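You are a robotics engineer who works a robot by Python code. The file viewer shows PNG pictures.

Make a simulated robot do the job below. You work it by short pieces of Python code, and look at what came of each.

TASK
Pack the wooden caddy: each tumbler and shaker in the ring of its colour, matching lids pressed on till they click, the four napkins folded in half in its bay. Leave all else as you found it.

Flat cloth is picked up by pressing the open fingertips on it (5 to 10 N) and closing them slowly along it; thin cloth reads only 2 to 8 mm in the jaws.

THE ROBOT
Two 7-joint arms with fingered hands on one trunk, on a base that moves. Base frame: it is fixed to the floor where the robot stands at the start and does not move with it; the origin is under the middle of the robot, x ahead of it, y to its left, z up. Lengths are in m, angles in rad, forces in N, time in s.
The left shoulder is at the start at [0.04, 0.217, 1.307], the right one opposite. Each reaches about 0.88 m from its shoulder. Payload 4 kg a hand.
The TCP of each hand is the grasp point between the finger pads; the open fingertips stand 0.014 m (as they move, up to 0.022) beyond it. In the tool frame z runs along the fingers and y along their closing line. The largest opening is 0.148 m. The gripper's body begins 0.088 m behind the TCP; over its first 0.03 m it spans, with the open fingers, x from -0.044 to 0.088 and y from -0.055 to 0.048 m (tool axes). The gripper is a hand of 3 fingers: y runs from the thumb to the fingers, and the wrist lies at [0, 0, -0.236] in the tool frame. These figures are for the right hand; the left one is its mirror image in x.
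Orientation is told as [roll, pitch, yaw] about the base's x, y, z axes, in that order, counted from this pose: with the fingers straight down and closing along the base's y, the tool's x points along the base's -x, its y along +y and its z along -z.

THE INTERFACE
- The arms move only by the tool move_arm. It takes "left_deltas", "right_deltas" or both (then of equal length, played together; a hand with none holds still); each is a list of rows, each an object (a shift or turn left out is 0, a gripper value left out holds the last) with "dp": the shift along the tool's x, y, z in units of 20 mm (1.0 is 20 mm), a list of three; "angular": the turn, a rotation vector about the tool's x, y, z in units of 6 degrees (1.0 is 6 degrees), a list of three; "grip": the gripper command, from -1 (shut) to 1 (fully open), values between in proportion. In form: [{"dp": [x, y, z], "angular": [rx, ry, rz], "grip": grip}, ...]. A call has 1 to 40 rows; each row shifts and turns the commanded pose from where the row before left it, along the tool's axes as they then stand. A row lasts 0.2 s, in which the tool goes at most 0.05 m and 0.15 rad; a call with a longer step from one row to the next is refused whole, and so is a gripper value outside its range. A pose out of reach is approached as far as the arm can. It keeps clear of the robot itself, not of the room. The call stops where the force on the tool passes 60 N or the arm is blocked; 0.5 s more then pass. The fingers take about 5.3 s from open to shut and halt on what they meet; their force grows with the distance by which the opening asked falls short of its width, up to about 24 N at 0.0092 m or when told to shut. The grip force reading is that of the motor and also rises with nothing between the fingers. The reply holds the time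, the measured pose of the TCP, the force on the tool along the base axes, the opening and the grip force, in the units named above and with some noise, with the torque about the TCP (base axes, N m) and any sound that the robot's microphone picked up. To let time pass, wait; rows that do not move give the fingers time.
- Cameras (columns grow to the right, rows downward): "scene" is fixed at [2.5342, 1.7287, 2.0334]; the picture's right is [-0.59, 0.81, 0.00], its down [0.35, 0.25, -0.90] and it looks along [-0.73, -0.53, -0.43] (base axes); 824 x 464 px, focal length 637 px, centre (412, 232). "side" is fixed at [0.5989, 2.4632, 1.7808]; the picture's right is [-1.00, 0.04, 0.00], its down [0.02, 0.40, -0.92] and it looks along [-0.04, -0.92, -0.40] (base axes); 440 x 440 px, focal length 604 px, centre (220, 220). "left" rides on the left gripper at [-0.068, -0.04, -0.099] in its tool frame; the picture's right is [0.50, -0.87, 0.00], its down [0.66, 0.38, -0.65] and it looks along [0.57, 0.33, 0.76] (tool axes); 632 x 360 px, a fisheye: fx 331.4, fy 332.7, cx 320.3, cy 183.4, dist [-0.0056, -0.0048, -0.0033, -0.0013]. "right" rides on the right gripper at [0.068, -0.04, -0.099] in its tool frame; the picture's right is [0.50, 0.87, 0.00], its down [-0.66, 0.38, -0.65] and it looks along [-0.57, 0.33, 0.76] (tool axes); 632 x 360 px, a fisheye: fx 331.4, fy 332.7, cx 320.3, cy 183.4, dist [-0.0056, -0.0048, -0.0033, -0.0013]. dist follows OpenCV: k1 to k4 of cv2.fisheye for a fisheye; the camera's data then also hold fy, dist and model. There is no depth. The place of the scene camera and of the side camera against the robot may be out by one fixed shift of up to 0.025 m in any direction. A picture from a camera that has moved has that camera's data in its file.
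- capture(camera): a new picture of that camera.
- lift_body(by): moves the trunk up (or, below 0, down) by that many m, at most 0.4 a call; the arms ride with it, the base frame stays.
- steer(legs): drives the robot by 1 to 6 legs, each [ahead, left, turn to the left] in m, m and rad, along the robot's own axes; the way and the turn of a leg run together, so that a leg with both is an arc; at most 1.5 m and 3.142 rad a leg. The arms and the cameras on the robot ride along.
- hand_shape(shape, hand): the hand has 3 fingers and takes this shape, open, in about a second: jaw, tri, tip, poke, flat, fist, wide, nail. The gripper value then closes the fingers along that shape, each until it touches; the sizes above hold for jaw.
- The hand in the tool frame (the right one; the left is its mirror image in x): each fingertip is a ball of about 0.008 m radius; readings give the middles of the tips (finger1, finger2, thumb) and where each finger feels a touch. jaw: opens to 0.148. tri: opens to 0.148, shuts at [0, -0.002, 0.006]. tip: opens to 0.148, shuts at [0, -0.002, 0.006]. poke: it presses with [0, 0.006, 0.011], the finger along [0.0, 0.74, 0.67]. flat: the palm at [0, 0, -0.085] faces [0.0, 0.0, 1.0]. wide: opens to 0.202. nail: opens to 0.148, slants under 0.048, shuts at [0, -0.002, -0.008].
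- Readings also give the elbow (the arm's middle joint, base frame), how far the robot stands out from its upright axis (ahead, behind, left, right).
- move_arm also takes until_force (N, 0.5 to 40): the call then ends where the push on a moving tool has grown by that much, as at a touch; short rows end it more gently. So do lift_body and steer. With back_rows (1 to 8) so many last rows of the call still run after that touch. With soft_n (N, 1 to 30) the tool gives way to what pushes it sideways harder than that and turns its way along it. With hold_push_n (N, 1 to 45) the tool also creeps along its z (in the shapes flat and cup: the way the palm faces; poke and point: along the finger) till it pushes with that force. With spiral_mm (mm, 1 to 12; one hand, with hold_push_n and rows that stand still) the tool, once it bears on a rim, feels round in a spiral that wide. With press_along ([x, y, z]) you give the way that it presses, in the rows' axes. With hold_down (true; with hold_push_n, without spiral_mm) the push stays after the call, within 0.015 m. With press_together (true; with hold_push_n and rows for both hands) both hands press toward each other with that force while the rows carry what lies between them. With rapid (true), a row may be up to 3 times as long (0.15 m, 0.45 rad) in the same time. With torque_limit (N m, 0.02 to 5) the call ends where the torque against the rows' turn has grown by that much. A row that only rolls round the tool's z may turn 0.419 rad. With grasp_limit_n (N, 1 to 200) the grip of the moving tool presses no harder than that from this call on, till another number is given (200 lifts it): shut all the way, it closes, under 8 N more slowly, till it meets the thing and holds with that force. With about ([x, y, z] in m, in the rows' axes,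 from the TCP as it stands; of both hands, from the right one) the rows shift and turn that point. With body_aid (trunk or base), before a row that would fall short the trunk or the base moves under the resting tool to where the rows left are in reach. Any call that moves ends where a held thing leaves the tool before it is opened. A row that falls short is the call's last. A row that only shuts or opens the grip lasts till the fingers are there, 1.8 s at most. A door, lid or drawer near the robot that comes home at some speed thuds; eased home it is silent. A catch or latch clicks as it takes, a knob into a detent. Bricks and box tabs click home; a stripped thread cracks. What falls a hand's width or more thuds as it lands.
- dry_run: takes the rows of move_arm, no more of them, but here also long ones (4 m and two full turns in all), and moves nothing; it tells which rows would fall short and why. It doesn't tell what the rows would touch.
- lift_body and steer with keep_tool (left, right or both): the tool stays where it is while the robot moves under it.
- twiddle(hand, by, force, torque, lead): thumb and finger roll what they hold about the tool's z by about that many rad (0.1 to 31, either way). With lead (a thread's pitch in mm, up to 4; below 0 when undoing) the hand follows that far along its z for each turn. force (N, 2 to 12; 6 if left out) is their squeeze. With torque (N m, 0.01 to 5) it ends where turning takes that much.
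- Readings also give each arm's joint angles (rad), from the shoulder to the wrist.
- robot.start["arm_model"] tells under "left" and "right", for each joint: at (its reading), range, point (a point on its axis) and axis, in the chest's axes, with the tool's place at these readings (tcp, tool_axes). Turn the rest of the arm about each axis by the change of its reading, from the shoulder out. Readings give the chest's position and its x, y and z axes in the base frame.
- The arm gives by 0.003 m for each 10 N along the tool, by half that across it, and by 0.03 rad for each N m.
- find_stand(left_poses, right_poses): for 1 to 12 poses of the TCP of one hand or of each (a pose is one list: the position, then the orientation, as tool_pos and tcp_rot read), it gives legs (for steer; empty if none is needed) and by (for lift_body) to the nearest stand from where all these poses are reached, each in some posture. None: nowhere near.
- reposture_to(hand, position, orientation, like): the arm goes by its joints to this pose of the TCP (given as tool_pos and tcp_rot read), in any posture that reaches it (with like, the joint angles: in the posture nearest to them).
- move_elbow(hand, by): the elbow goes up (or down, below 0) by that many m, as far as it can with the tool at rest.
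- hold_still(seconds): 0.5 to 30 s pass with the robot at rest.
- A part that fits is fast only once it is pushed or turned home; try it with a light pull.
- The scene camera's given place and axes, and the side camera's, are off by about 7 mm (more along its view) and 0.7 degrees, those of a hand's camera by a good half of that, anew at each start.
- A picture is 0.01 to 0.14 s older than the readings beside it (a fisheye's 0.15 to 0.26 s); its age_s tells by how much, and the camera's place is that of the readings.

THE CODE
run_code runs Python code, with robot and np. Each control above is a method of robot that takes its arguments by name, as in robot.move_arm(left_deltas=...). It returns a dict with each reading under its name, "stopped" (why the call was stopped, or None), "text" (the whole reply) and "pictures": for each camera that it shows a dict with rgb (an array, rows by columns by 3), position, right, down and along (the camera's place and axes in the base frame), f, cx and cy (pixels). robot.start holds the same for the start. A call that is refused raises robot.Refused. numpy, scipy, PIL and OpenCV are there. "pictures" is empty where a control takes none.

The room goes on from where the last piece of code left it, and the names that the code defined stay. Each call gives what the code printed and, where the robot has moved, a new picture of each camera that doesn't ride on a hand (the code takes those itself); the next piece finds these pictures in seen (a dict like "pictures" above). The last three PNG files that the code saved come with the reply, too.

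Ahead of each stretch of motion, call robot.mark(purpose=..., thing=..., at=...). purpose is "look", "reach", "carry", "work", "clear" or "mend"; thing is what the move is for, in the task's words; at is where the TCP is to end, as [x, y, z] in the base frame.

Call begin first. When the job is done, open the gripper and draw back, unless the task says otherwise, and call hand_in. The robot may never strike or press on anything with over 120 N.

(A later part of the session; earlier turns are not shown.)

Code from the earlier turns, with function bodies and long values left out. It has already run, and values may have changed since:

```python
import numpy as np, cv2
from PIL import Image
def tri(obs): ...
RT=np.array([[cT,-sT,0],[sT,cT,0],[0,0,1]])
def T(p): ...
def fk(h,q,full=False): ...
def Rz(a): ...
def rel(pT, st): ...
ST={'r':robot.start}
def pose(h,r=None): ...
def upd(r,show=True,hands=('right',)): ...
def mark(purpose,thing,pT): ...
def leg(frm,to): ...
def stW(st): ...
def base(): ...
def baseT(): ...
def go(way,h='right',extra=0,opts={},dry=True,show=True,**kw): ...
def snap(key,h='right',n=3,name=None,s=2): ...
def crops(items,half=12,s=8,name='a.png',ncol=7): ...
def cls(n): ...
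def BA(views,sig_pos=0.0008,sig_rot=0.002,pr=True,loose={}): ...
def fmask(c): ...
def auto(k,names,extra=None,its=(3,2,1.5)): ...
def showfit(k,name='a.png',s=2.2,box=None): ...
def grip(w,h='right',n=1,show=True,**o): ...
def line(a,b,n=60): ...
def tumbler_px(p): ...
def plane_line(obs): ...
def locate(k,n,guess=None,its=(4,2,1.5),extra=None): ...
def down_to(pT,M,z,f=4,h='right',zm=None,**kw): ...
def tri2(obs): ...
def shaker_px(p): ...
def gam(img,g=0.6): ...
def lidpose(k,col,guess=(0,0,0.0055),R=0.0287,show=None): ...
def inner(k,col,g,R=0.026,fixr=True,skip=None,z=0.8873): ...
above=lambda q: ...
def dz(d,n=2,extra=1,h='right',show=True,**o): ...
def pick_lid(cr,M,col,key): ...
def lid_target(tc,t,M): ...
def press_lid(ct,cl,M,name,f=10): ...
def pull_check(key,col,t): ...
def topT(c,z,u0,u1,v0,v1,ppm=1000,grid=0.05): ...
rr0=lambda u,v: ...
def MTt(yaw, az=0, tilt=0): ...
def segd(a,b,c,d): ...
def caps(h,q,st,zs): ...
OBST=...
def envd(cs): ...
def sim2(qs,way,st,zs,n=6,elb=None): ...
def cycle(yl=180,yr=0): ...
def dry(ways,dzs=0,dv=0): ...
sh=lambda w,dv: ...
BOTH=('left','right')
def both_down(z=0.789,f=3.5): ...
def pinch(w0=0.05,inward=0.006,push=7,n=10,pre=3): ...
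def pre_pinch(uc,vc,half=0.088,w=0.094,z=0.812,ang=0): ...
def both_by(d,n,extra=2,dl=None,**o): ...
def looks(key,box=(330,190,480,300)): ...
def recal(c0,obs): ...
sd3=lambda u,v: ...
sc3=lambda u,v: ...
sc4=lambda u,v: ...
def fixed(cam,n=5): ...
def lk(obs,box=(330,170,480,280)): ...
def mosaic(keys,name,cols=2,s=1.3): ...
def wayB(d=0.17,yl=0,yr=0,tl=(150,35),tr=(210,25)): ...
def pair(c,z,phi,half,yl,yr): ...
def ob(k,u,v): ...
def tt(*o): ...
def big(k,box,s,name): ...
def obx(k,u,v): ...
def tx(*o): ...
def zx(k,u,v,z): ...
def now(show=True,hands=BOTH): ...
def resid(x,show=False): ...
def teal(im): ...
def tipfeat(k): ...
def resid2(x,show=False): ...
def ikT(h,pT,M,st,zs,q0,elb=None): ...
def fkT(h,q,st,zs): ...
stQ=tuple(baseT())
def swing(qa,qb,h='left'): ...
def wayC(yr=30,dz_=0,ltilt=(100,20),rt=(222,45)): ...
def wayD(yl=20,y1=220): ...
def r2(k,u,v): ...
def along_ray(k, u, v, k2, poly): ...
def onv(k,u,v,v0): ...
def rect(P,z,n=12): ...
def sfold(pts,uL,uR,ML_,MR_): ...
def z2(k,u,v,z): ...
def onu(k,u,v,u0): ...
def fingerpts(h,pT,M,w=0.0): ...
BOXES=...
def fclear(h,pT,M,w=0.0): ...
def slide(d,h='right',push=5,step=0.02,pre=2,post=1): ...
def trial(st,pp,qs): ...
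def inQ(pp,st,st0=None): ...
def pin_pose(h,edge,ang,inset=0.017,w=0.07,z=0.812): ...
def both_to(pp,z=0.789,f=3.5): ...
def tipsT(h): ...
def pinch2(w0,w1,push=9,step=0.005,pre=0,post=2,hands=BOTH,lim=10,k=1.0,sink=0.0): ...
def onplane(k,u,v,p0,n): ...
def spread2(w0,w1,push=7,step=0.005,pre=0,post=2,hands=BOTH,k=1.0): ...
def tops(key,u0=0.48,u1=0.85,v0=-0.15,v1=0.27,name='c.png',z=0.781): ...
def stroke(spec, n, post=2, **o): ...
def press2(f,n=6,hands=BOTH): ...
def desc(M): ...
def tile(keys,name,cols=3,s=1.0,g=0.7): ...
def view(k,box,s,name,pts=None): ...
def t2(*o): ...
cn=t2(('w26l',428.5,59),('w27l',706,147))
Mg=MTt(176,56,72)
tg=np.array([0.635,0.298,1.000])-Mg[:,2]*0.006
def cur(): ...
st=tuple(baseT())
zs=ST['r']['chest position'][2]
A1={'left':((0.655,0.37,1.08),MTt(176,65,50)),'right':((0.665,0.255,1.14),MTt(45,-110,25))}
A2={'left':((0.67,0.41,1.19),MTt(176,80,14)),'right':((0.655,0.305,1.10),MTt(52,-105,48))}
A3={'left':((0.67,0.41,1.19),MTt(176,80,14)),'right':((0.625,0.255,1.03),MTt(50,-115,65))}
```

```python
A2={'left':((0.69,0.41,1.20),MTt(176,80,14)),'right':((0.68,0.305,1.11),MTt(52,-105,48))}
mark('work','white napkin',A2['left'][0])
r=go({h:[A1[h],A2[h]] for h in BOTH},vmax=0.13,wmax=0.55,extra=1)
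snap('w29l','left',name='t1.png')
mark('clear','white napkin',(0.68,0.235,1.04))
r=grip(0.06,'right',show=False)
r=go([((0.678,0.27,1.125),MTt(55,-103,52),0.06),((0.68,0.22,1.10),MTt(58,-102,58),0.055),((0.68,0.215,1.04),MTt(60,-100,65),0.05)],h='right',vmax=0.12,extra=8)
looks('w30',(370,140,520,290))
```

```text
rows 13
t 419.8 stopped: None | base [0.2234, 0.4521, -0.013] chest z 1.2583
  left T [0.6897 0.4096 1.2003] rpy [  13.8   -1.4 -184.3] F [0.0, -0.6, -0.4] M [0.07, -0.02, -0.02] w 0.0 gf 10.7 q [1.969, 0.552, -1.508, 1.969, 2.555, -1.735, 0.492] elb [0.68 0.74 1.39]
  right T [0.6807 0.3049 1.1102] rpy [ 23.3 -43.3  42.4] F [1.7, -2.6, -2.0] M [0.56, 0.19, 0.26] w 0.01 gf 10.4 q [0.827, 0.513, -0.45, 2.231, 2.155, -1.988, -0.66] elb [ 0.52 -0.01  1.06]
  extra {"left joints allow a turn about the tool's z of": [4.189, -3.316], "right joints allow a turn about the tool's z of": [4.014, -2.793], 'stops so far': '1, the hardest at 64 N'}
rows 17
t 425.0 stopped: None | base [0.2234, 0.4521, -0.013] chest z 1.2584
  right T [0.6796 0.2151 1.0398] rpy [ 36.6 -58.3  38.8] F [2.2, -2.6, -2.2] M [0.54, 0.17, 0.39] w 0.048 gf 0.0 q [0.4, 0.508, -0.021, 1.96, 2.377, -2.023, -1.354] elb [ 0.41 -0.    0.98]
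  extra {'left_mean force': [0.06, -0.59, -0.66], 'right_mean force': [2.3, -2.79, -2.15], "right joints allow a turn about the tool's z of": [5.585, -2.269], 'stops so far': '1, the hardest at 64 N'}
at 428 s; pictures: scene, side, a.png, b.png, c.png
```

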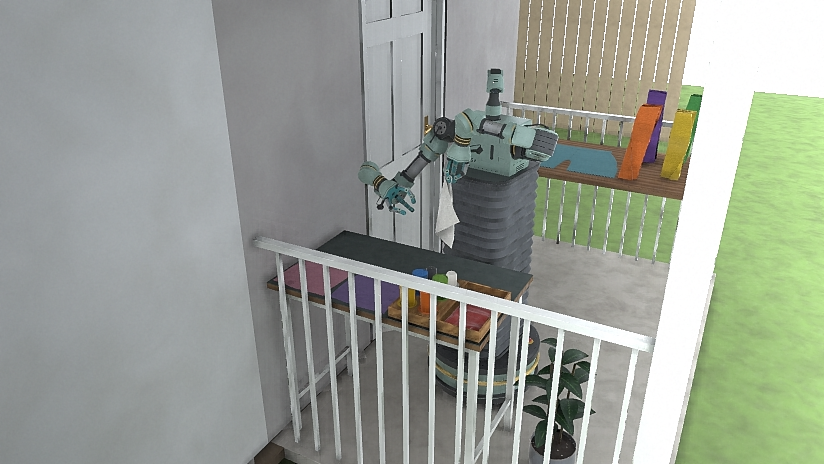

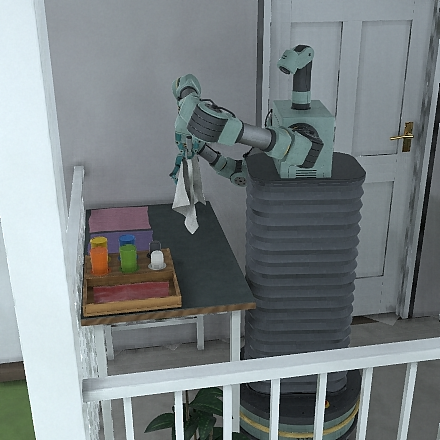

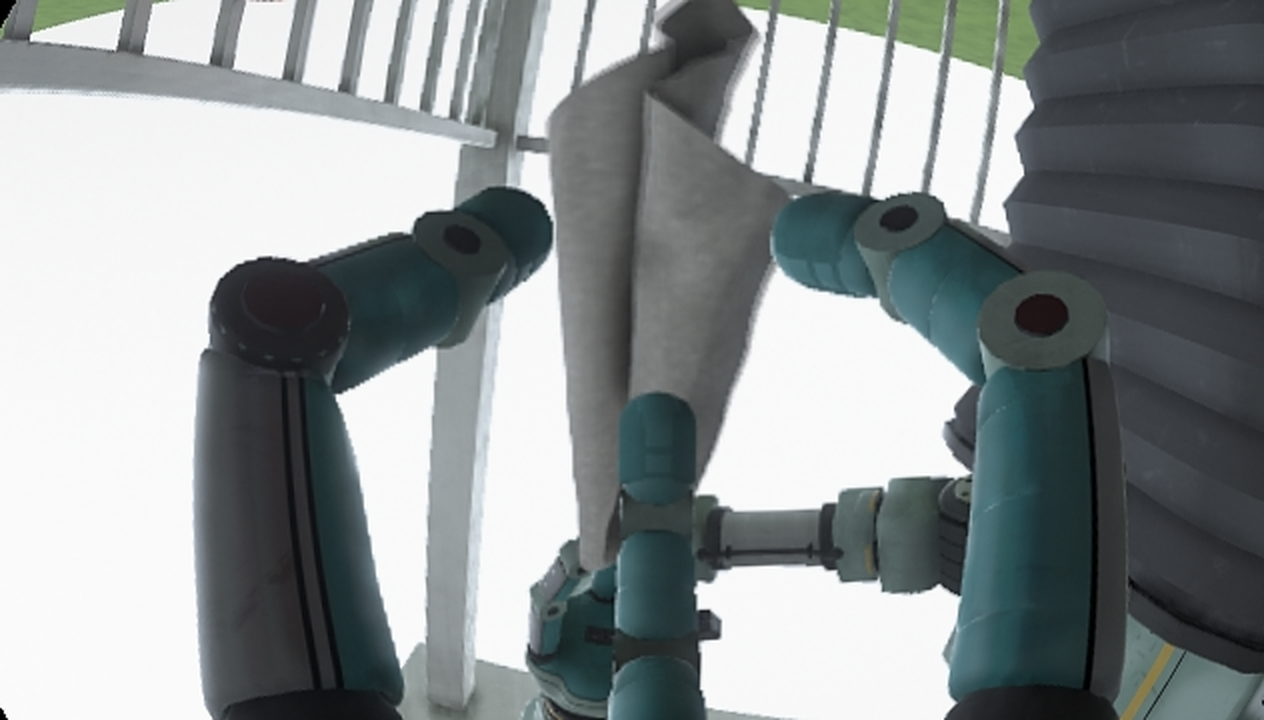

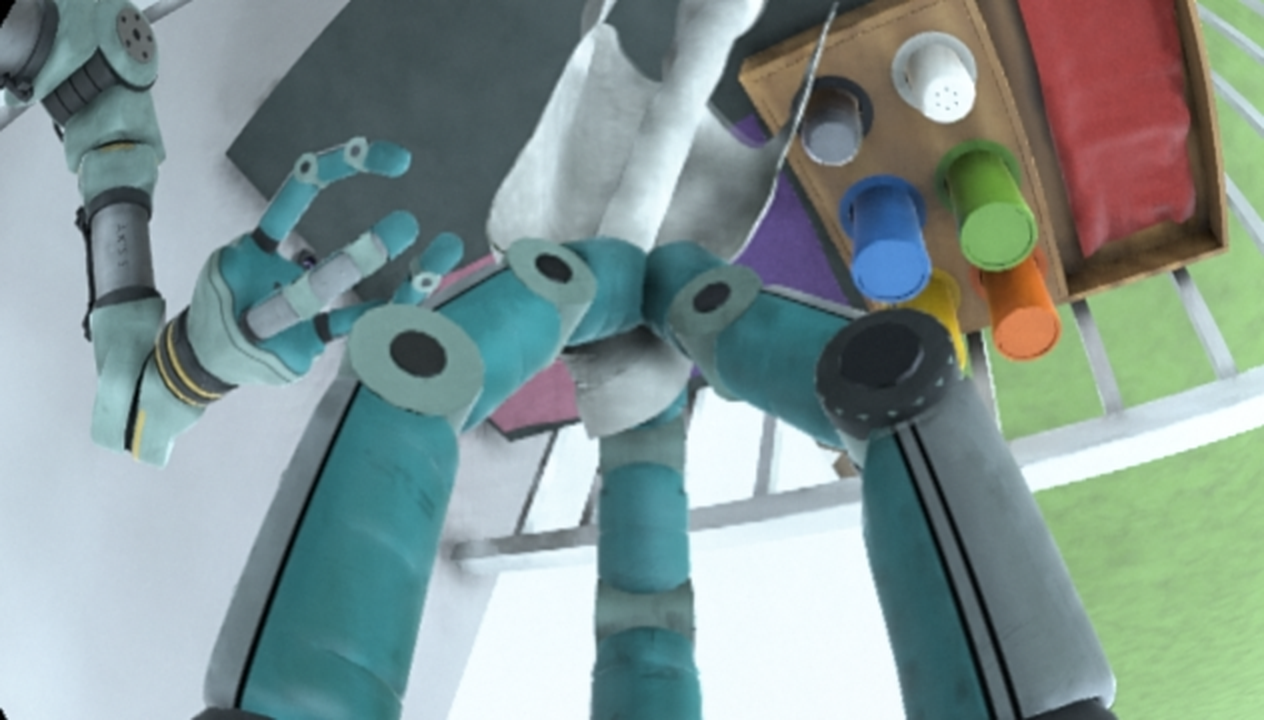

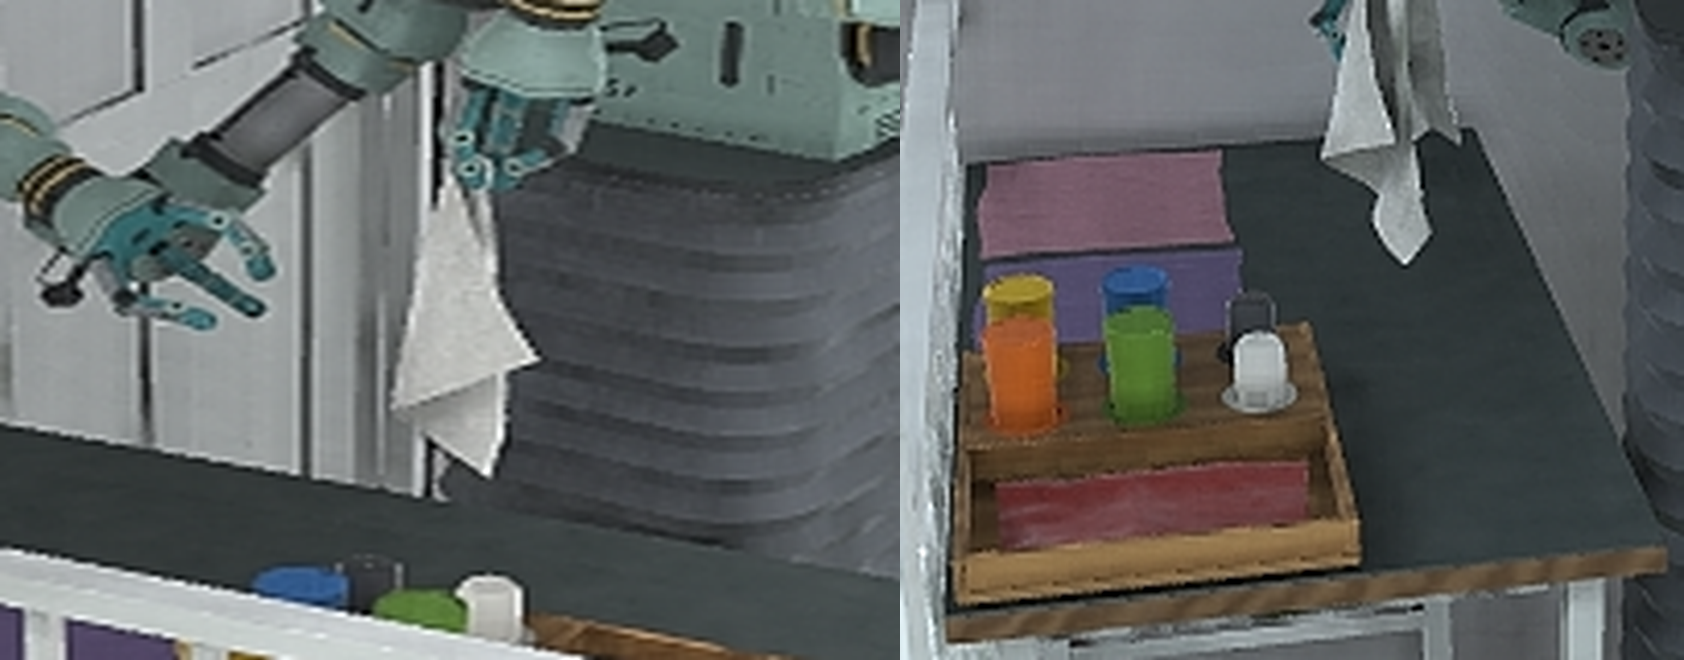

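```python
looks('w31',(370,140,520,290))
a=view('w31s',(420,165,480,260),10,None); b=view('w31d',(160,150,220,245),10,None)
Image.fromarray(np.hstack([a,b])).save('c.png')
view('w31r',(230,0,430,300),4,'a.png'); view('w31l',(220,0,450,230),5,'b.png');
```

```text
at 428 s; pictures: c.png, a.png, b.png
```

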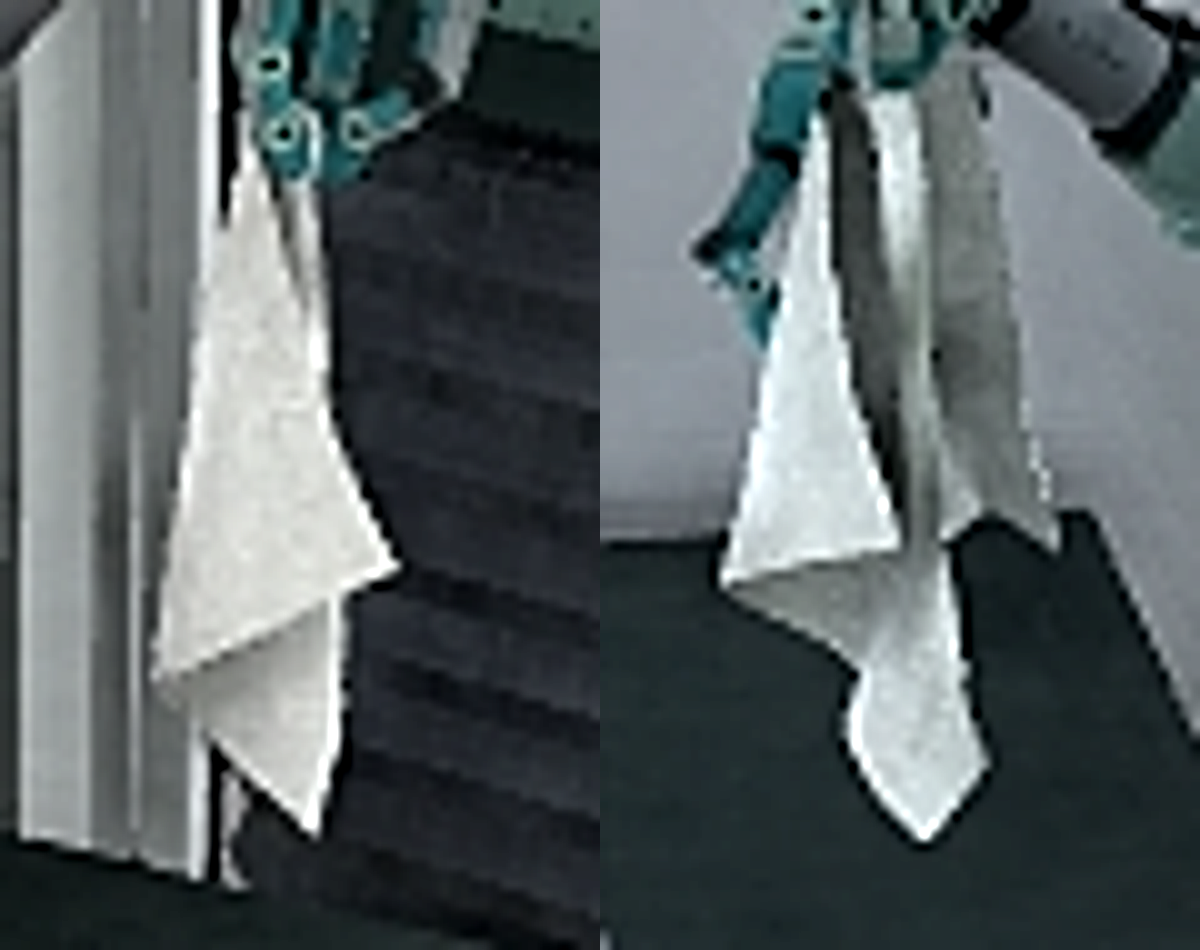

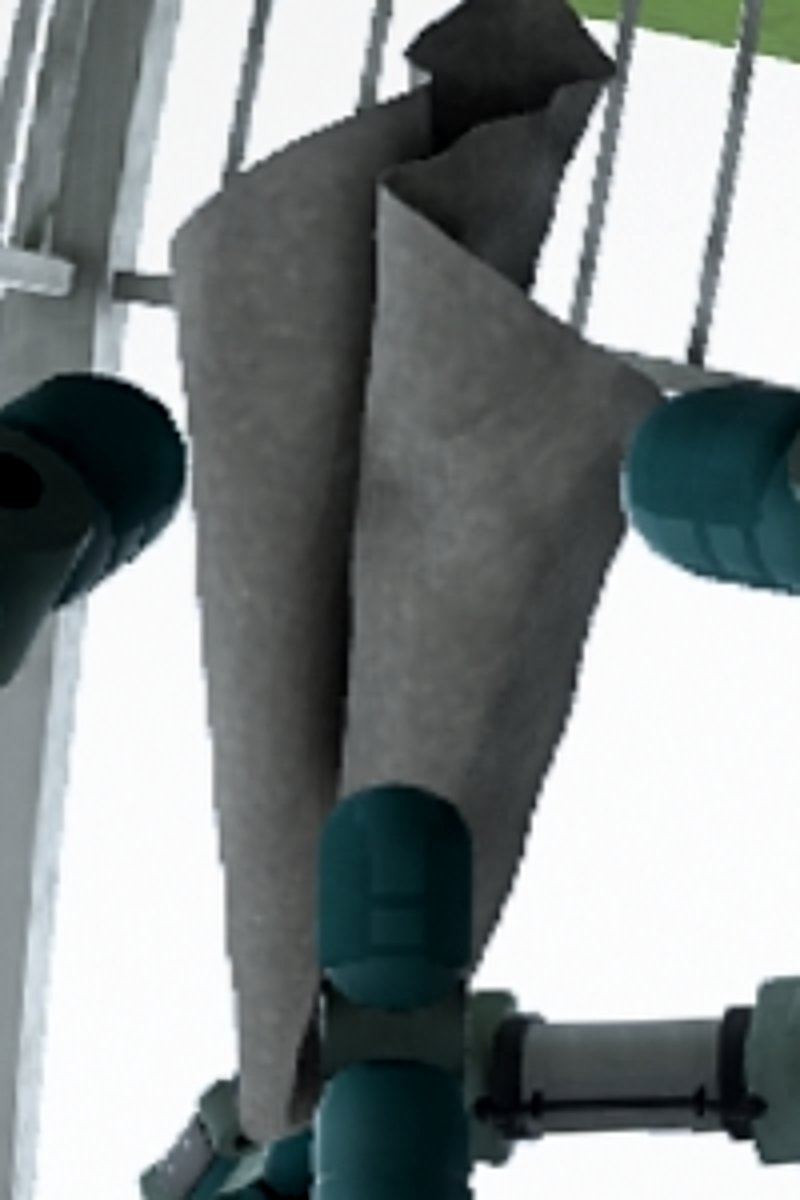

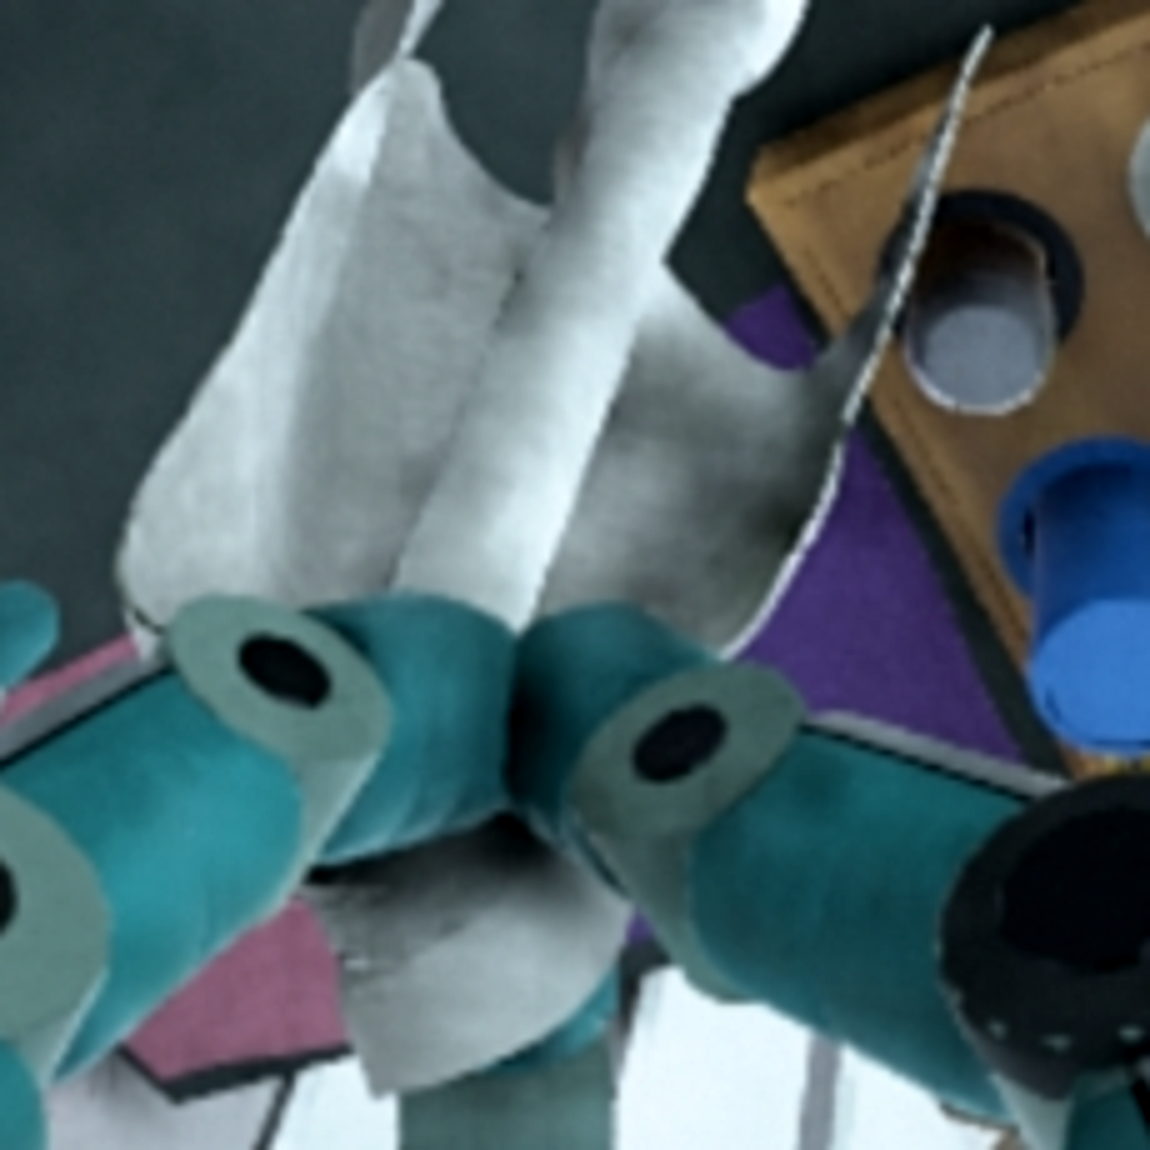

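```python
import inspect
A=tx(('w31s',400,570),('w31d',300,548),('w31l',988,28)); print('A',A, tx(('w31s',400,570),('w31d',300,548)))
print('knee',tx(('w31s',158,680),('w31d',122,582)))
print('B',tx(('w31d',458,552),('w31r',660,395)))
print('low',tx(('w31s',315,835),('w31d',325,842)))
a=view('w31s',(420,165,480,260),10,None); b=view('w31d',(160,150,220,245),10,None)
Image.fromarray(np.hstack([a,b])).save('c.png')
view('w31r',(230,0,430,300),4,'a.png'); view('w31l',(220,0,450,230),5,'b.png')
print(baseT(), T(pose('left')[0]), desc(RT.T@pose('left')[1]))
```

```text
A ([0.698, 0.449, 1.029], 1.2) ([0.698, 0.451, 1.029], 0.0)
knee ([0.752, 0.374, 0.99], 0.3)
B ([0.638, 0.408, 1.006], 1.0)
low ([0.687, 0.412, 0.901], 0.0)
[ 0.2856  0.4156 -0.1561] [0.6897 0.4094 1.2002] (176, 80, 14)
at 428 s; pictures: c.png, a.png, b.png
```

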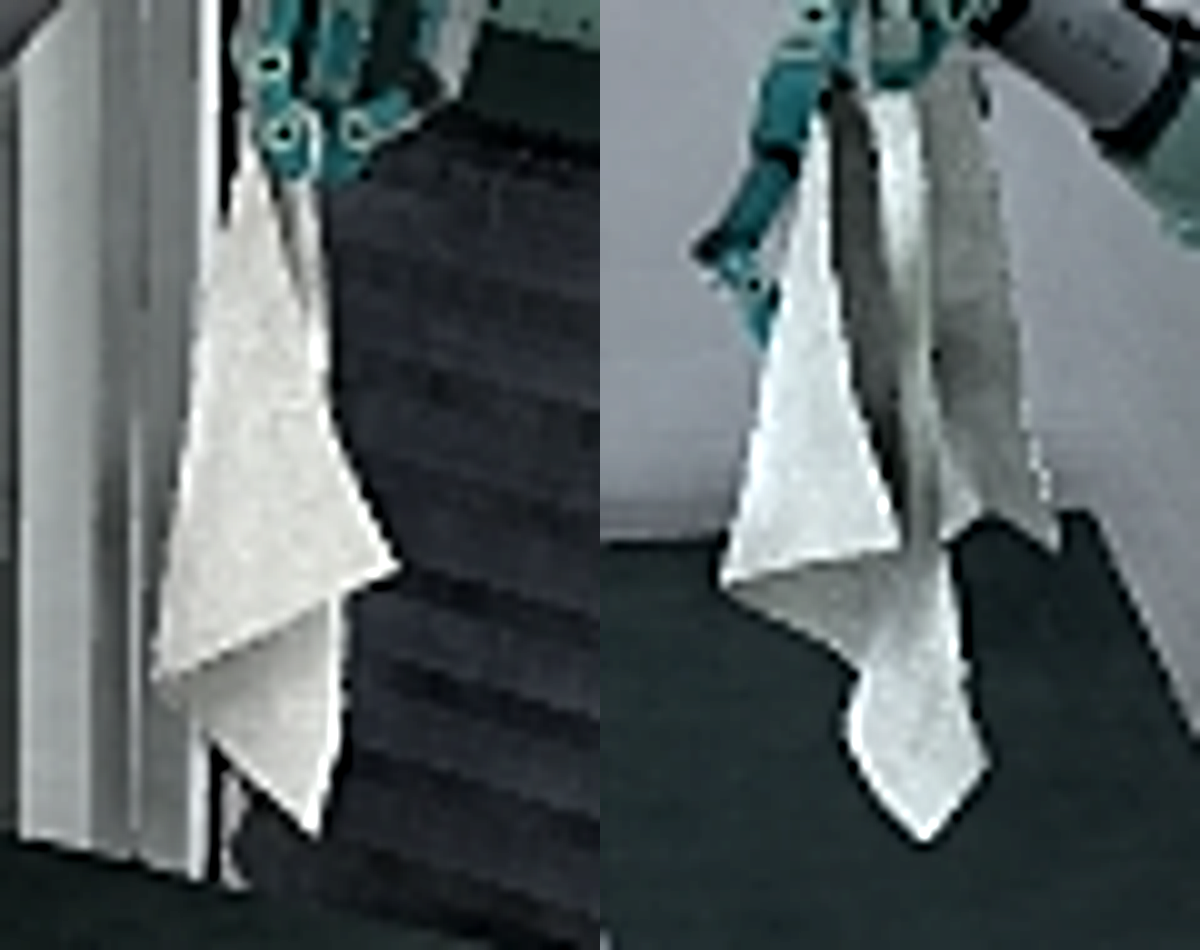

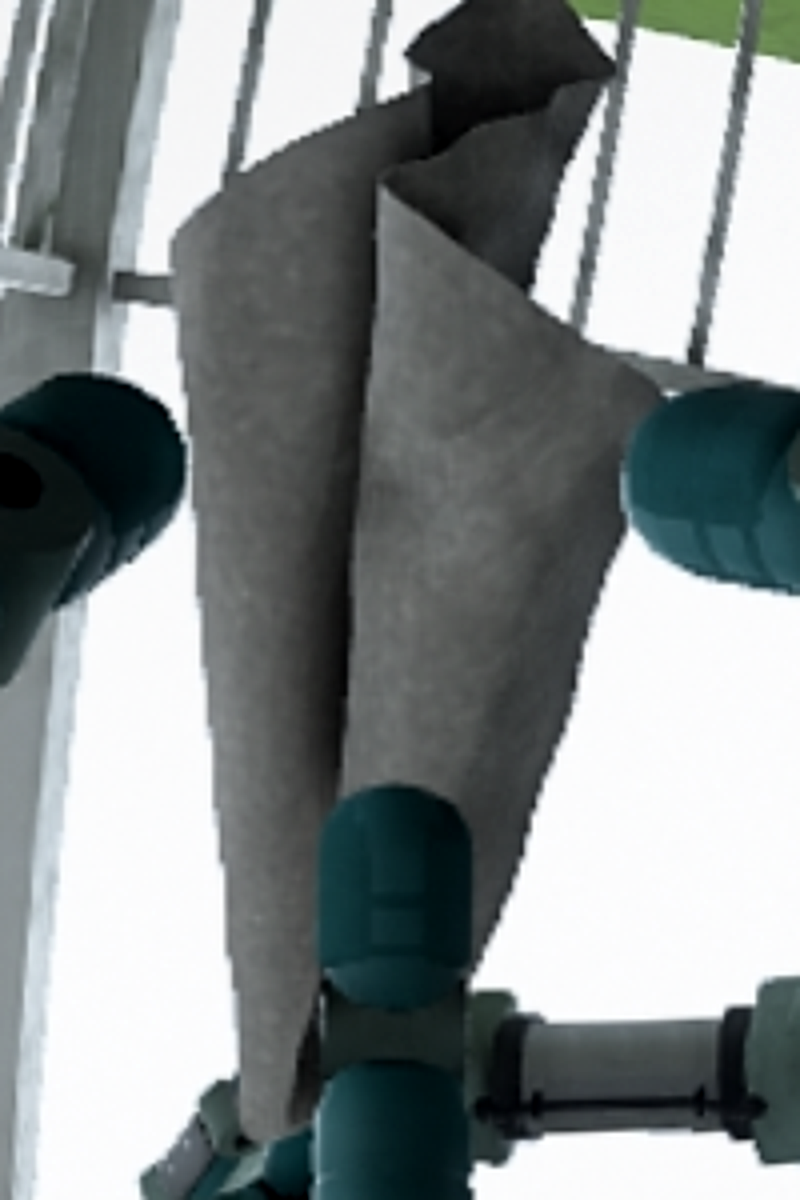

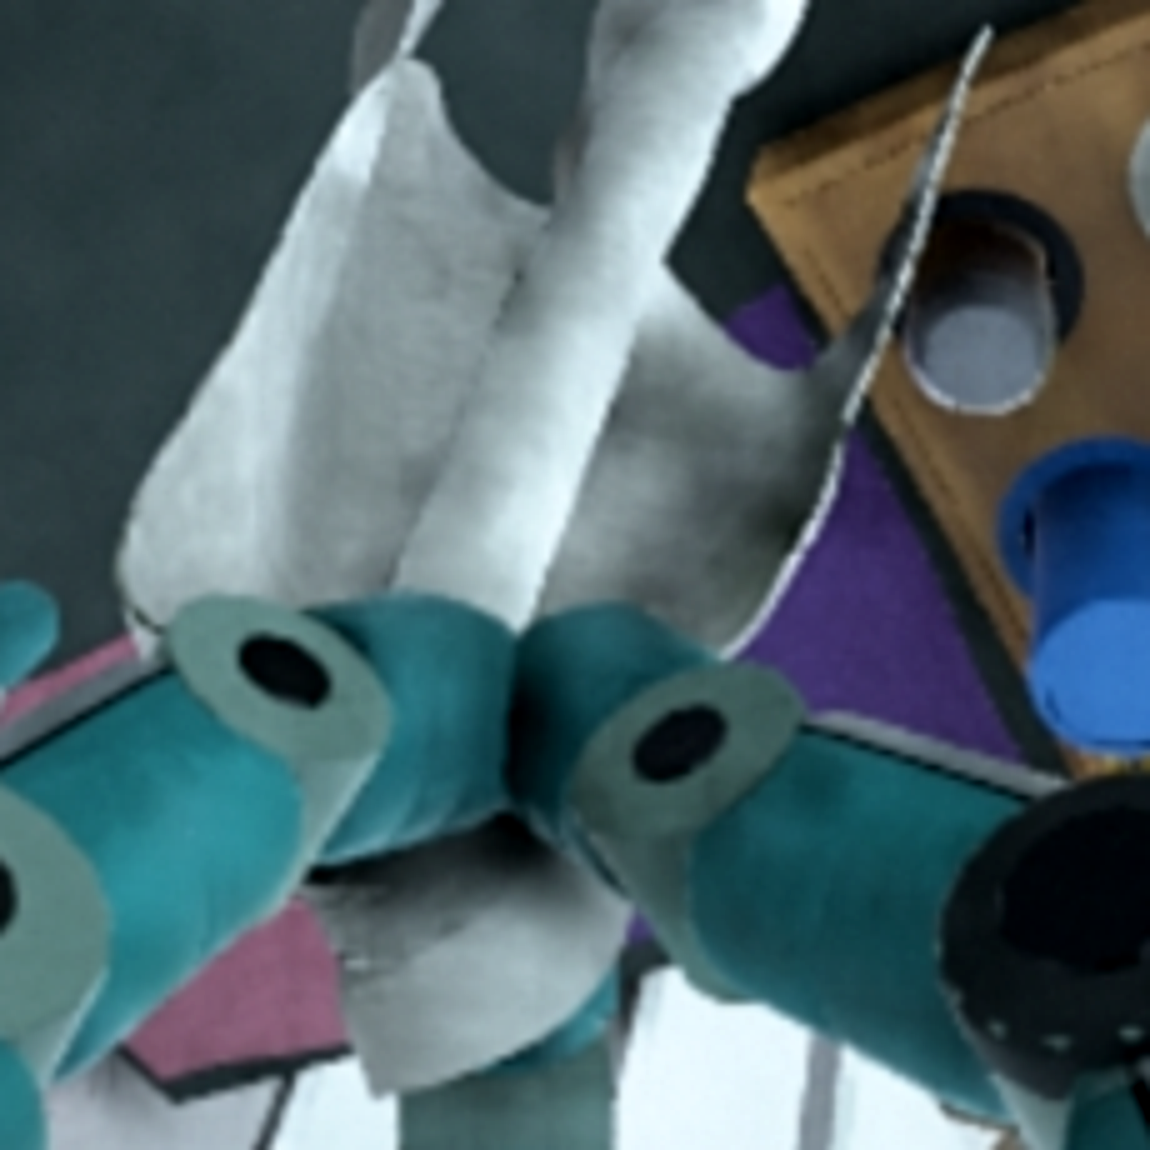

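```python
print(BOXES,OBST)
for c in [(380,510),(342,540),(370,520)]:
    print(c,tx(('w31r',380,185),('w31d',*c)))
print('Bknee l',tx(('w31r',380,185),('w31l',120,560)), tx(('w31r',380,185),('w31l',410,60)))
print('Aknee',tx(('w31r',175,240),('w31d',122,582),('w31s',158,680)))
view('w31l',(150,0,500,230),3,'b.png')
```

```text
{'outer': ((0.765, 0.689, 0.78), (1.069, 0.697, 0.8205)), 'near': ((0.765, 0.341, 0.78), (0.774, 0.697, 0.8205)), 'far': ((1.062, 0.341, 0.78), (1.069, 0.697, 0.8205)), 'deck': ((0.765, 0.341, 0.78), (1.069, 0.524, 0.8205)), 'floor': ((0.765, 0.341, 0.7), (1.069, 0.697, 0.79)), 'rail': ((1.072, -0.3, 0.0), (1.12, 1.3, 0.98))} [((1.015, 0.391), 0.029, 0.901), ((0.918, 0.391), 0.029, 0.901), ((1.017, 0.476), 0.029, 0.901), ((0.918, 0.476), 0.029, 0.901), ((0.82, 0.39), 0.021, 0.871), ((0.82, 0.475), 0.021, 0.871)]
(380, 510) ([0.675, 0.305, 0.984], 39.2)
(342, 540) ([0.684, 0.323, 0.981], 25.8)
(370, 520) ([0.677, 0.311, 0.983], 35.1)
Bknee l ([0.704, 0.224, 0.999], 35.4) ([0.684, 0.338, 0.975], 27.8)
Aknee ([0.751, 0.374, 0.99], 1.0)
at 428 s; pictures: b.png
```

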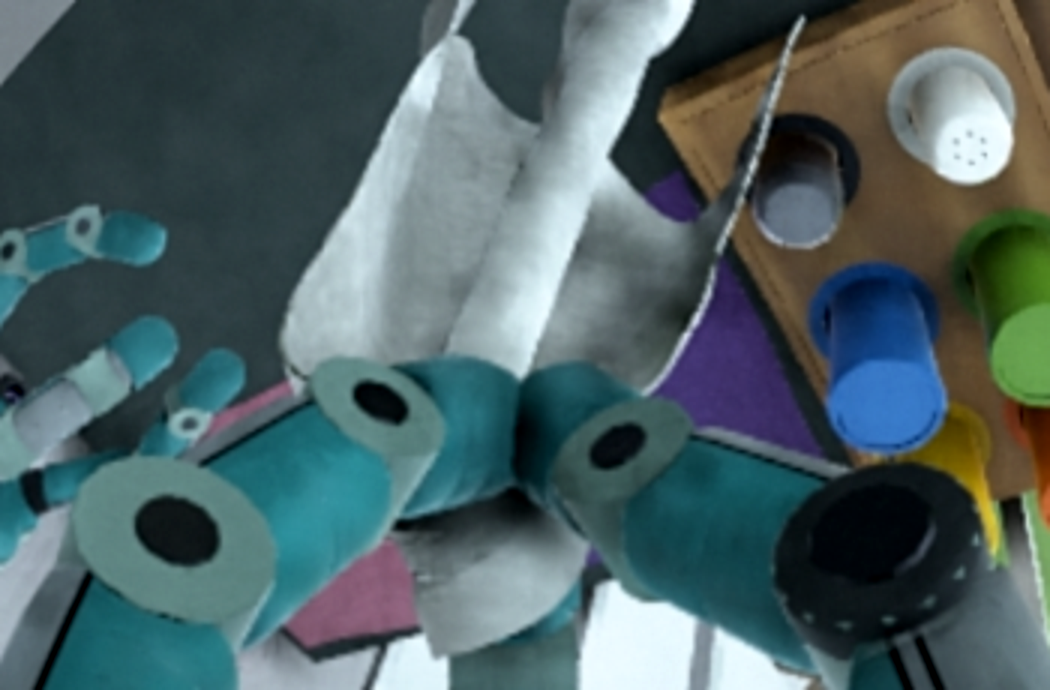

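```python
def epi(k,u,v,zs): return [zx(k,u,v,z) for z in zs]
E=epi('w31r',380,185,np.arange(0.96,1.0,0.005)); print(E)
E2=epi('w31r',660,395,np.arange(0.99,1.02,0.004)); print(E2)
a=view('w31d',(160,150,220,245),10,None,E+E2); b=view('w31s',(420,165,480,260),10,None,E+E2)
Image.fromarray(np.hstack([a,b])).save('c.png')
view('w31l',(150,0,500,230),3,'b.png',E+E2);
```

```text
[[0.719, 0.458, 0.96], [0.714, 0.424, 0.965], [0.71, 0.39, 0.97], [0.706, 0.355, 0.975], [0.702, 0.321, 0.98], [0.698, 0.286, 0.985], [0.694, 0.252, 0.99], [0.69, 0.217, 0.995], [0.686, 0.183, 1.0]]
[[0.572, 1.007, 0.99], [0.589, 0.849, 0.994], [0.607, 0.691, 0.998], [0.625, 0.534, 1.002], [0.643, 0.376, 1.006], [0.66, 0.219, 1.01], [0.678, 0.061, 1.014], [0.696, -0.096, 1.018]]
at 428 s; pictures: c.png, b.png
```

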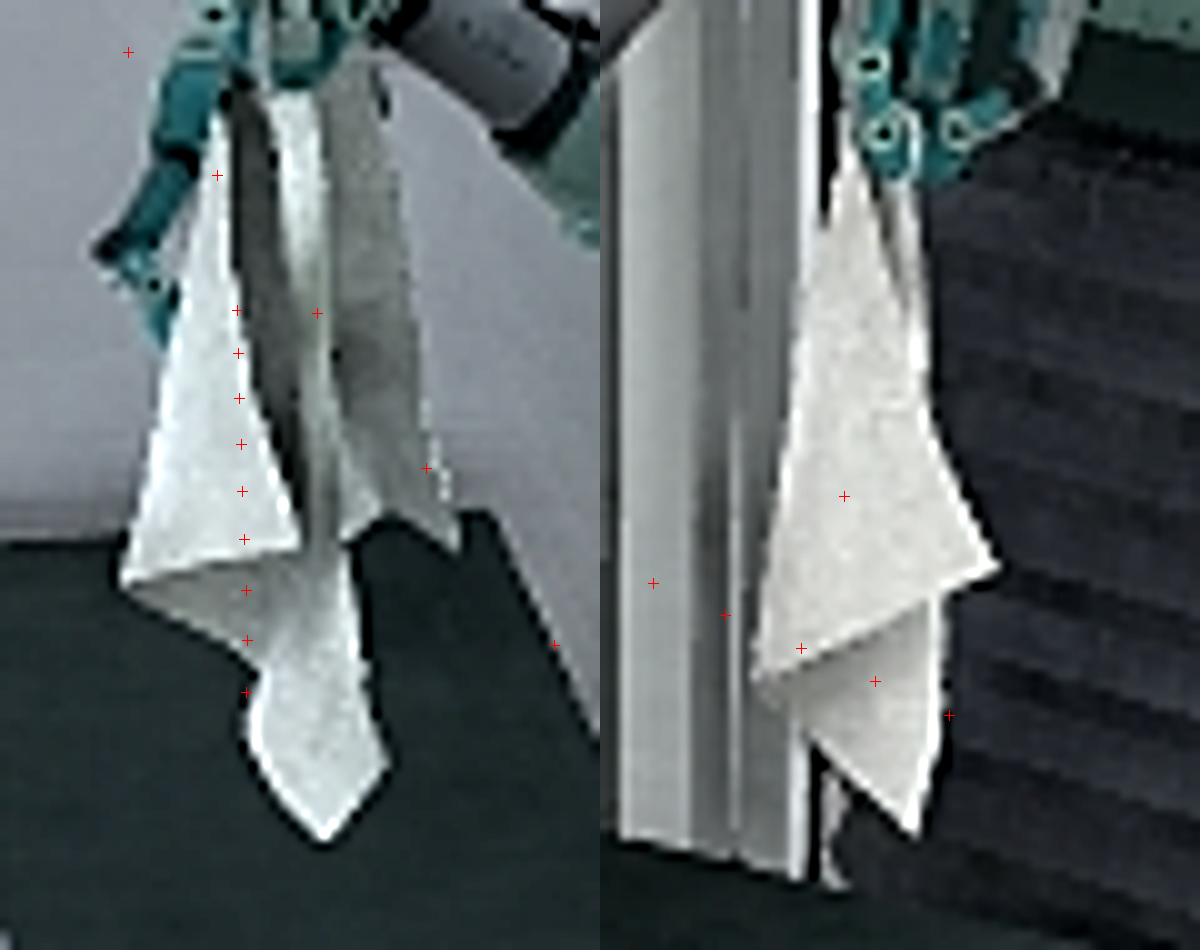

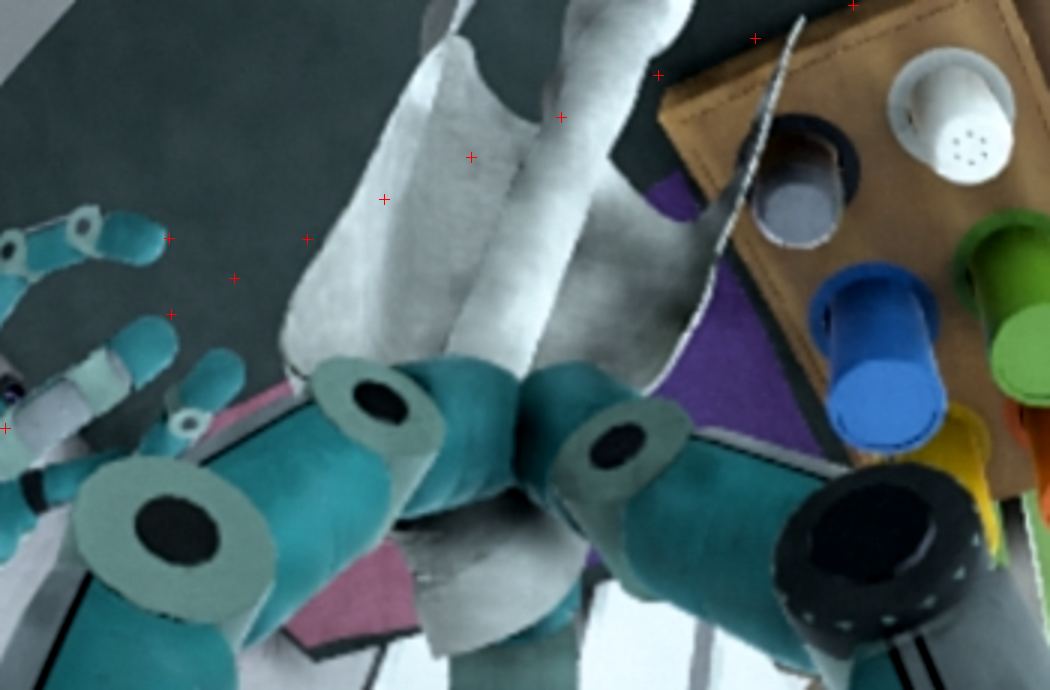

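```python
zs=ST['r']['chest position'][2]
import re
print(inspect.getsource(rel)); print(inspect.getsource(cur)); 
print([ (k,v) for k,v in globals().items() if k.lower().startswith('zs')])
pp={'left':((0.83,0.615,1.21),MTt(262,131,15)),'right':((0.79,0.52,1.06),MTt(48,-132,70))}
```

```text
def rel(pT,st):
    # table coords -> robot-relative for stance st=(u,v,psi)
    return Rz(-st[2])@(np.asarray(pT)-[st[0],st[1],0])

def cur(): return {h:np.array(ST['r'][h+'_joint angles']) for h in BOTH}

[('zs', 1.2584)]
at 428 s; pictures: none, as the robot has not moved
```

```python
print(robot.start['chest position'])
q=cur(); t,R=fk('left',q['left']); print(Rz(baseT()[2])@t+[baseT()[0],baseT()[1],0])
zs0=T(pose('left')[0])[2]-t[2]; print(zs0)
for yl,az,ti in [(135,152,40),(150,165,38),(120,150,40)]:
    print('=====',yl,az,ti)
    ML_=MTt(yl,az,ti); MR_=MTt(0,215,19)
    way=[('present',{'left':((0.83,0.615,1.21),MTt(262,131,15)),'right':((0.79,0.52,1.06),MTt(48,-132,70))}),
     ('grasp',{'right':((0.85,0.58,1.02),MTt(48,-132,70))}),
     ('mid',{'left':((0.93,0.65,1.19),MTt(200,145,25)),'right':((0.83,0.62,1.07),MTt(25,-135,45))}),
     ('spread',{'left':((1.01,0.671,1.108),MTt(yl,az,35)),'right':((0.82,0.67,1.11),MTt(0,215,20))}),
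     ('s1',{'left':((1.02,0.582,0.933),ML_),'right':((0.816,0.582,0.933),MR_)}),
     ('s2',{'left':((1.02,0.643,0.829),ML_),'right':((0.816,0.643,0.829),MR_)})]
    sim2(cur(),way,stQ,zs0)
    print('cam',np.round(np.array([1.02,0.643,0.829])+ML_@[-0.068,-0.04,-0.11],3),fclear('left',(1.02,0.643,0.829),ML_),fclear('left',(1.02,0.657,0.835),ML_,0.02))
```

```text
[0.0018, 0.0018, 1.3072]
[ 0.6875  0.4075 -0.0567]
1.2569472619041435
===== 135 152 40
present arms 0.122 fing-fing
    left  [ 2.12  0.4  -1.85  1.54  2.46 -1.53  1.4 ] err 0.000 mg 0.40(j5) elb [0.64 0.89 1.43] 0.314 fing-rail
    right [ 0.33 -0.06  0.01  2.25  1.37 -1.91 -1.41] err 0.000 mg 0.27(j4) elb [0.47 0.37 0.92] 0.082 up-table
grasp arms 0.117 fing-fing
    right [ 0.36 -0.24 -0.01  1.95  1.12 -1.69 -1.73] err 0.000 mg 0.16(j2) elb [0.48 0.44 0.94] 0.083 up-table
mid arms 0.073 fing-fing
    left  [ 1.84  0.46 -1.55  1.35  2.11 -1.6   0.2 ] err 0.000 mg 0.75(j5) elb [0.67 0.91 1.35] 0.239 fing-rail
    right [ 0.65 -0.39 -0.17  1.94  1.19 -2.55 -0.58] err 0.000 mg 0.01(j2) elb [0.55 0.49 1.01] 0.104 up-table
spread arms 0.037 wr-hand
    left  [ 1.54  0.45 -1.36  1.23  1.68 -1.38 -1.14] err 0.000 mg 0.85(j2) elb [0.68 0.91 1.25] 0.129 fing-rail
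    right [ 1.21 -0.18 -0.76  1.49  1.97 -2.79  0.77] err 0.000 mg 0.08(j6) elb [0.66 0.43 1.15] 0.181 up-table
s1 arms 0.035 wr-hand
    left  [ 1.25  0.25 -1.42  1.06  1.23 -0.97 -1.14] err 0.000 mg 0.65(j2) elb [0.68 0.84 1.15] 0.023 fing-rail
    right [ 0.66 -0.16 -0.47  1.67  1.31 -2.62  0.1 ] err 0.000 mg 0.24(j2) elb [0.56 0.42 0.99] 0.076 fing-cup
s2 arms 0.035 wr-hand
    left  [ 1.1   0.27 -1.43  0.86  1.23 -0.7  -1.44] err 0.000 mg 0.68(j2) elb [0.66 0.85 1.1 ] 0.023 fing-rail
    right [ 0.62 -0.16 -0.69  1.38  0.9  -1.97 -0.19] err 0.000 mg 0.25(j2) elb [0.55 0.42 0.98] 0.054 hand-table
cam [0.949 0.747 0.879] [(0.0196, 'floor'), (0.0209, 'outer')] [(0.0091, 'outer'), (0.0196, 'floor')]
===== 150 165 38
present arms 0.122 fing-fing
    left  [ 2.12  0.4  -1.85  1.54  2.46 -1.53  1.4 ] err 0.000 mg 0.40(j5) elb [0.64 0.89 1.43] 0.314 fing-rail
    right [ 0.33 -0.06  0.01  2.25  1.37 -1.91 -1.41] err 0.000 mg 0.27(j4) elb [0.47 0.37 0.92] 0.082 up-table
grasp arms 0.117 fing-fing
    right [ 0.36 -0.24 -0.01  1.95  1.12 -1.69 -1.73] err 0.000 mg 0.16(j2) elb [0.48 0.44 0.94] 0.083 up-table
mid arms 0.073 fing-fing
    left  [ 1.84  0.46 -1.55  1.35  2.11 -1.6   0.2 ] err 0.000 mg 0.75(j5) elb [0.67 0.91 1.35] 0.239 fing-rail
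    right [ 0.65 -0.39 -0.17  1.94  1.19 -2.55 -0.58] err 0.000 mg 0.01(j2) elb [0.55 0.49 1.01] 0.104 up-table
spread arms 0.013 wr-hand
    left  [ 1.6   0.43 -1.48  1.28  1.6  -1.41 -0.76] err 0.000 mg 0.83(j2) elb [0.68 0.9  1.27] 0.129 fing-rail
    right [ 1.21 -0.18 -0.76  1.49  1.97 -2.79  0.77] err 0.000 mg 0.08(j6) elb [0.66 0.43 1.15] 0.181 up-table
s1 arms 0.012 wr-hand
    left  [ 1.32  0.19 -1.55  1.05  1.18 -1.08 -0.71] err 0.000 mg 0.59(j2) elb [0.69 0.82 1.17] 0.024 fing-rail
    right [ 0.66 -0.16 -0.47  1.67  1.31 -2.62  0.1 ] err 0.000 mg 0.24(j2) elb [0.56 0.42 0.99] 0.076 fing-cup
s2 arms 0.012 wr-hand
    left  [ 1.16  0.23 -1.58  0.89  1.07 -0.79 -0.88] err 0.000 mg 0.63(j2) elb [0.67 0.83 1.11] 0.024 fing-rail
    right [ 0.62 -0.16 -0.69  1.38  0.9  -1.97 -0.19] err 0.000 mg 0.25(j2) elb [0.55 0.42 0.98] 0.054 hand-table
cam [0.927 0.726 0.882] [(0.0192, 'outer'), (0.02, 'floor')] [(0.0112, 'outer'), (0.0201, 'floor')]
===== 120 150 40
present arms 0.122 fing-fing
    left  [ 2.12  0.4  -1.85  1.54  2.46 -1.53  1.4 ] err 0.000 mg 0.40(j5) elb [0.64 0.89 1.43] 0.314 fing-rail
    right [ 0.33 -0.06  0.01  2.25  1.37 -1.91 -1.41] err 0.000 mg 0.27(j4) elb [0.47 0.37 0.92] 0.082 up-table
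grasp arms 0.117 fing-fing
    right [ 0.36 -0.24 -0.01  1.95  1.12 -1.69 -1.73] err 0.000 mg 0.16(j2) elb [0.48 0.44 0.94] 0.083 up-table
mid arms 0.073 fing-fing
    left  [ 1.84  0.46 -1.55  1.35  2.11 -1.6   0.2 ] err 0.000 mg 0.75(j5) elb [0.67 0.91 1.35] 0.239 fing-rail
    right [ 0.65 -0.39 -0.17  1.94  1.19 -2.55 -0.58] err 0.000 mg 0.01(j2) elb [0.55 0.49 1.01] 0.104 up-table
spread arms 0.041 wr-hand
    left  [ 1.52  0.45 -1.32  1.22  1.69 -1.4  -1.42] err 0.000 mg 0.85(j2) elb [0.68 0.91 1.25] 0.128 fing-rail
    right [ 1.21 -0.18 -0.76  1.49  1.97 -2.79  0.77] err 0.000 mg 0.08(j6) elb [0.66 0.43 1.15] 0.181 up-table
s1 arms 0.04 wr-hand
    left  [ 1.23  0.25 -1.37  1.05  1.25 -0.98 -1.45] err 0.000 mg 0.65(j2) elb [0.68 0.84 1.14] 0.022 fing-rail
    right [ 0.66 -0.16 -0.47  1.67  1.31 -2.62  0.1 ] err 0.000 mg 0.24(j2) elb [0.56 0.42 0.99] 0.076 fing-cup
s2 arms 0.04 wr-hand
    left  [ 1.08  0.27 -1.37  0.84  1.27 -0.71 -1.77] err 0.000 mg 0.67(j2) elb [0.66 0.85 1.09] 0.022 fing-rail
    right [ 0.62 -0.16 -0.69  1.38  0.9  -1.97 -0.19] err 0.000 mg 0.25(j2) elb [0.55 0.42 0.98] 0.054 hand-table
cam [0.967 0.753 0.888] [(0.0113, 'outer'), (0.0192, 'floor')] [(0.0003, 'outer'), (0.0193, 'floor')]
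at 428 s; pictures: none, as the robot has not moved
```

```python
mark('carry','white napkin',(0.83,0.615,1.21))
upd(robot.steer(legs=[leg(base(),stW(stQ))]),True,BOTH); print(baseT())
mark('reach','white napkin',(0.765,0.493,1.05))
go({'left':[((0.83,0.615,1.21),MTt(262,131,15))],'right':[((0.765,0.49,1.05),MTt(48,-132,70),0.044)]},extra=6,vmax=0.016,wmax=0.08)
looks('w32',(420,150,540,260))
```

```text
t 429.5 stopped: None | base [0.2007, 0.6098, 0.119] chest z 1.2584
  left T [0.6884 0.6224 1.2002] rpy [  13.9   -1.4 -176.8] F [-0.2, -0.7, -0.2] M [0.13, -0.06, 0.01] w 0.0 gf 10.6 q [1.969, 0.552, -1.508, 1.969, 2.553, -1.733, 0.492] elb [0.63 0.95 1.39]
  right T [0.7038 0.4281 1.04  ] rpy [ 36.5 -58.2  46.3] F [2.2, -2.5, -2.6] M [0.61, 0.23, 0.32] w 0.048 gf 0.0 q [0.4, 0.508, -0.021, 1.96, 2.377, -2.023, -1.354] elb [0.47 0.18 0.98]
  extra {'stops so far': '1, the hardest at 64 N'}
[ 0.2856  0.5749 -0.0241]
Traceback (most recent call last):
  File "code203", line 4, in <module>
    go({'left':[((0.83,0.615,1.21),MTt(262,131,15))],'right':[((0.765,0.49,1.05),MTt(48,-132,70),0.044)]},extra=6,vmax=0.016,wmax=0.08)
    ~~^^^^^^^^^^^^^^^^^^^^^^^^^^^^^^^^^^^^^^^^^^^^^^^^^^^^^^^^^^^^^^^^^^^^^^^^^^^^^^^^^^^^^^^^^^^^^^^^^^^^^^^^^^^^^^^^^^^^^^^^^^^^^^^^^
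  File "code13", line 55, in go
    d=robot.dry_run(**a)
Refused: the rows must be a list of 1 to 40 entries
at 430 s; pictures: scene, side
```

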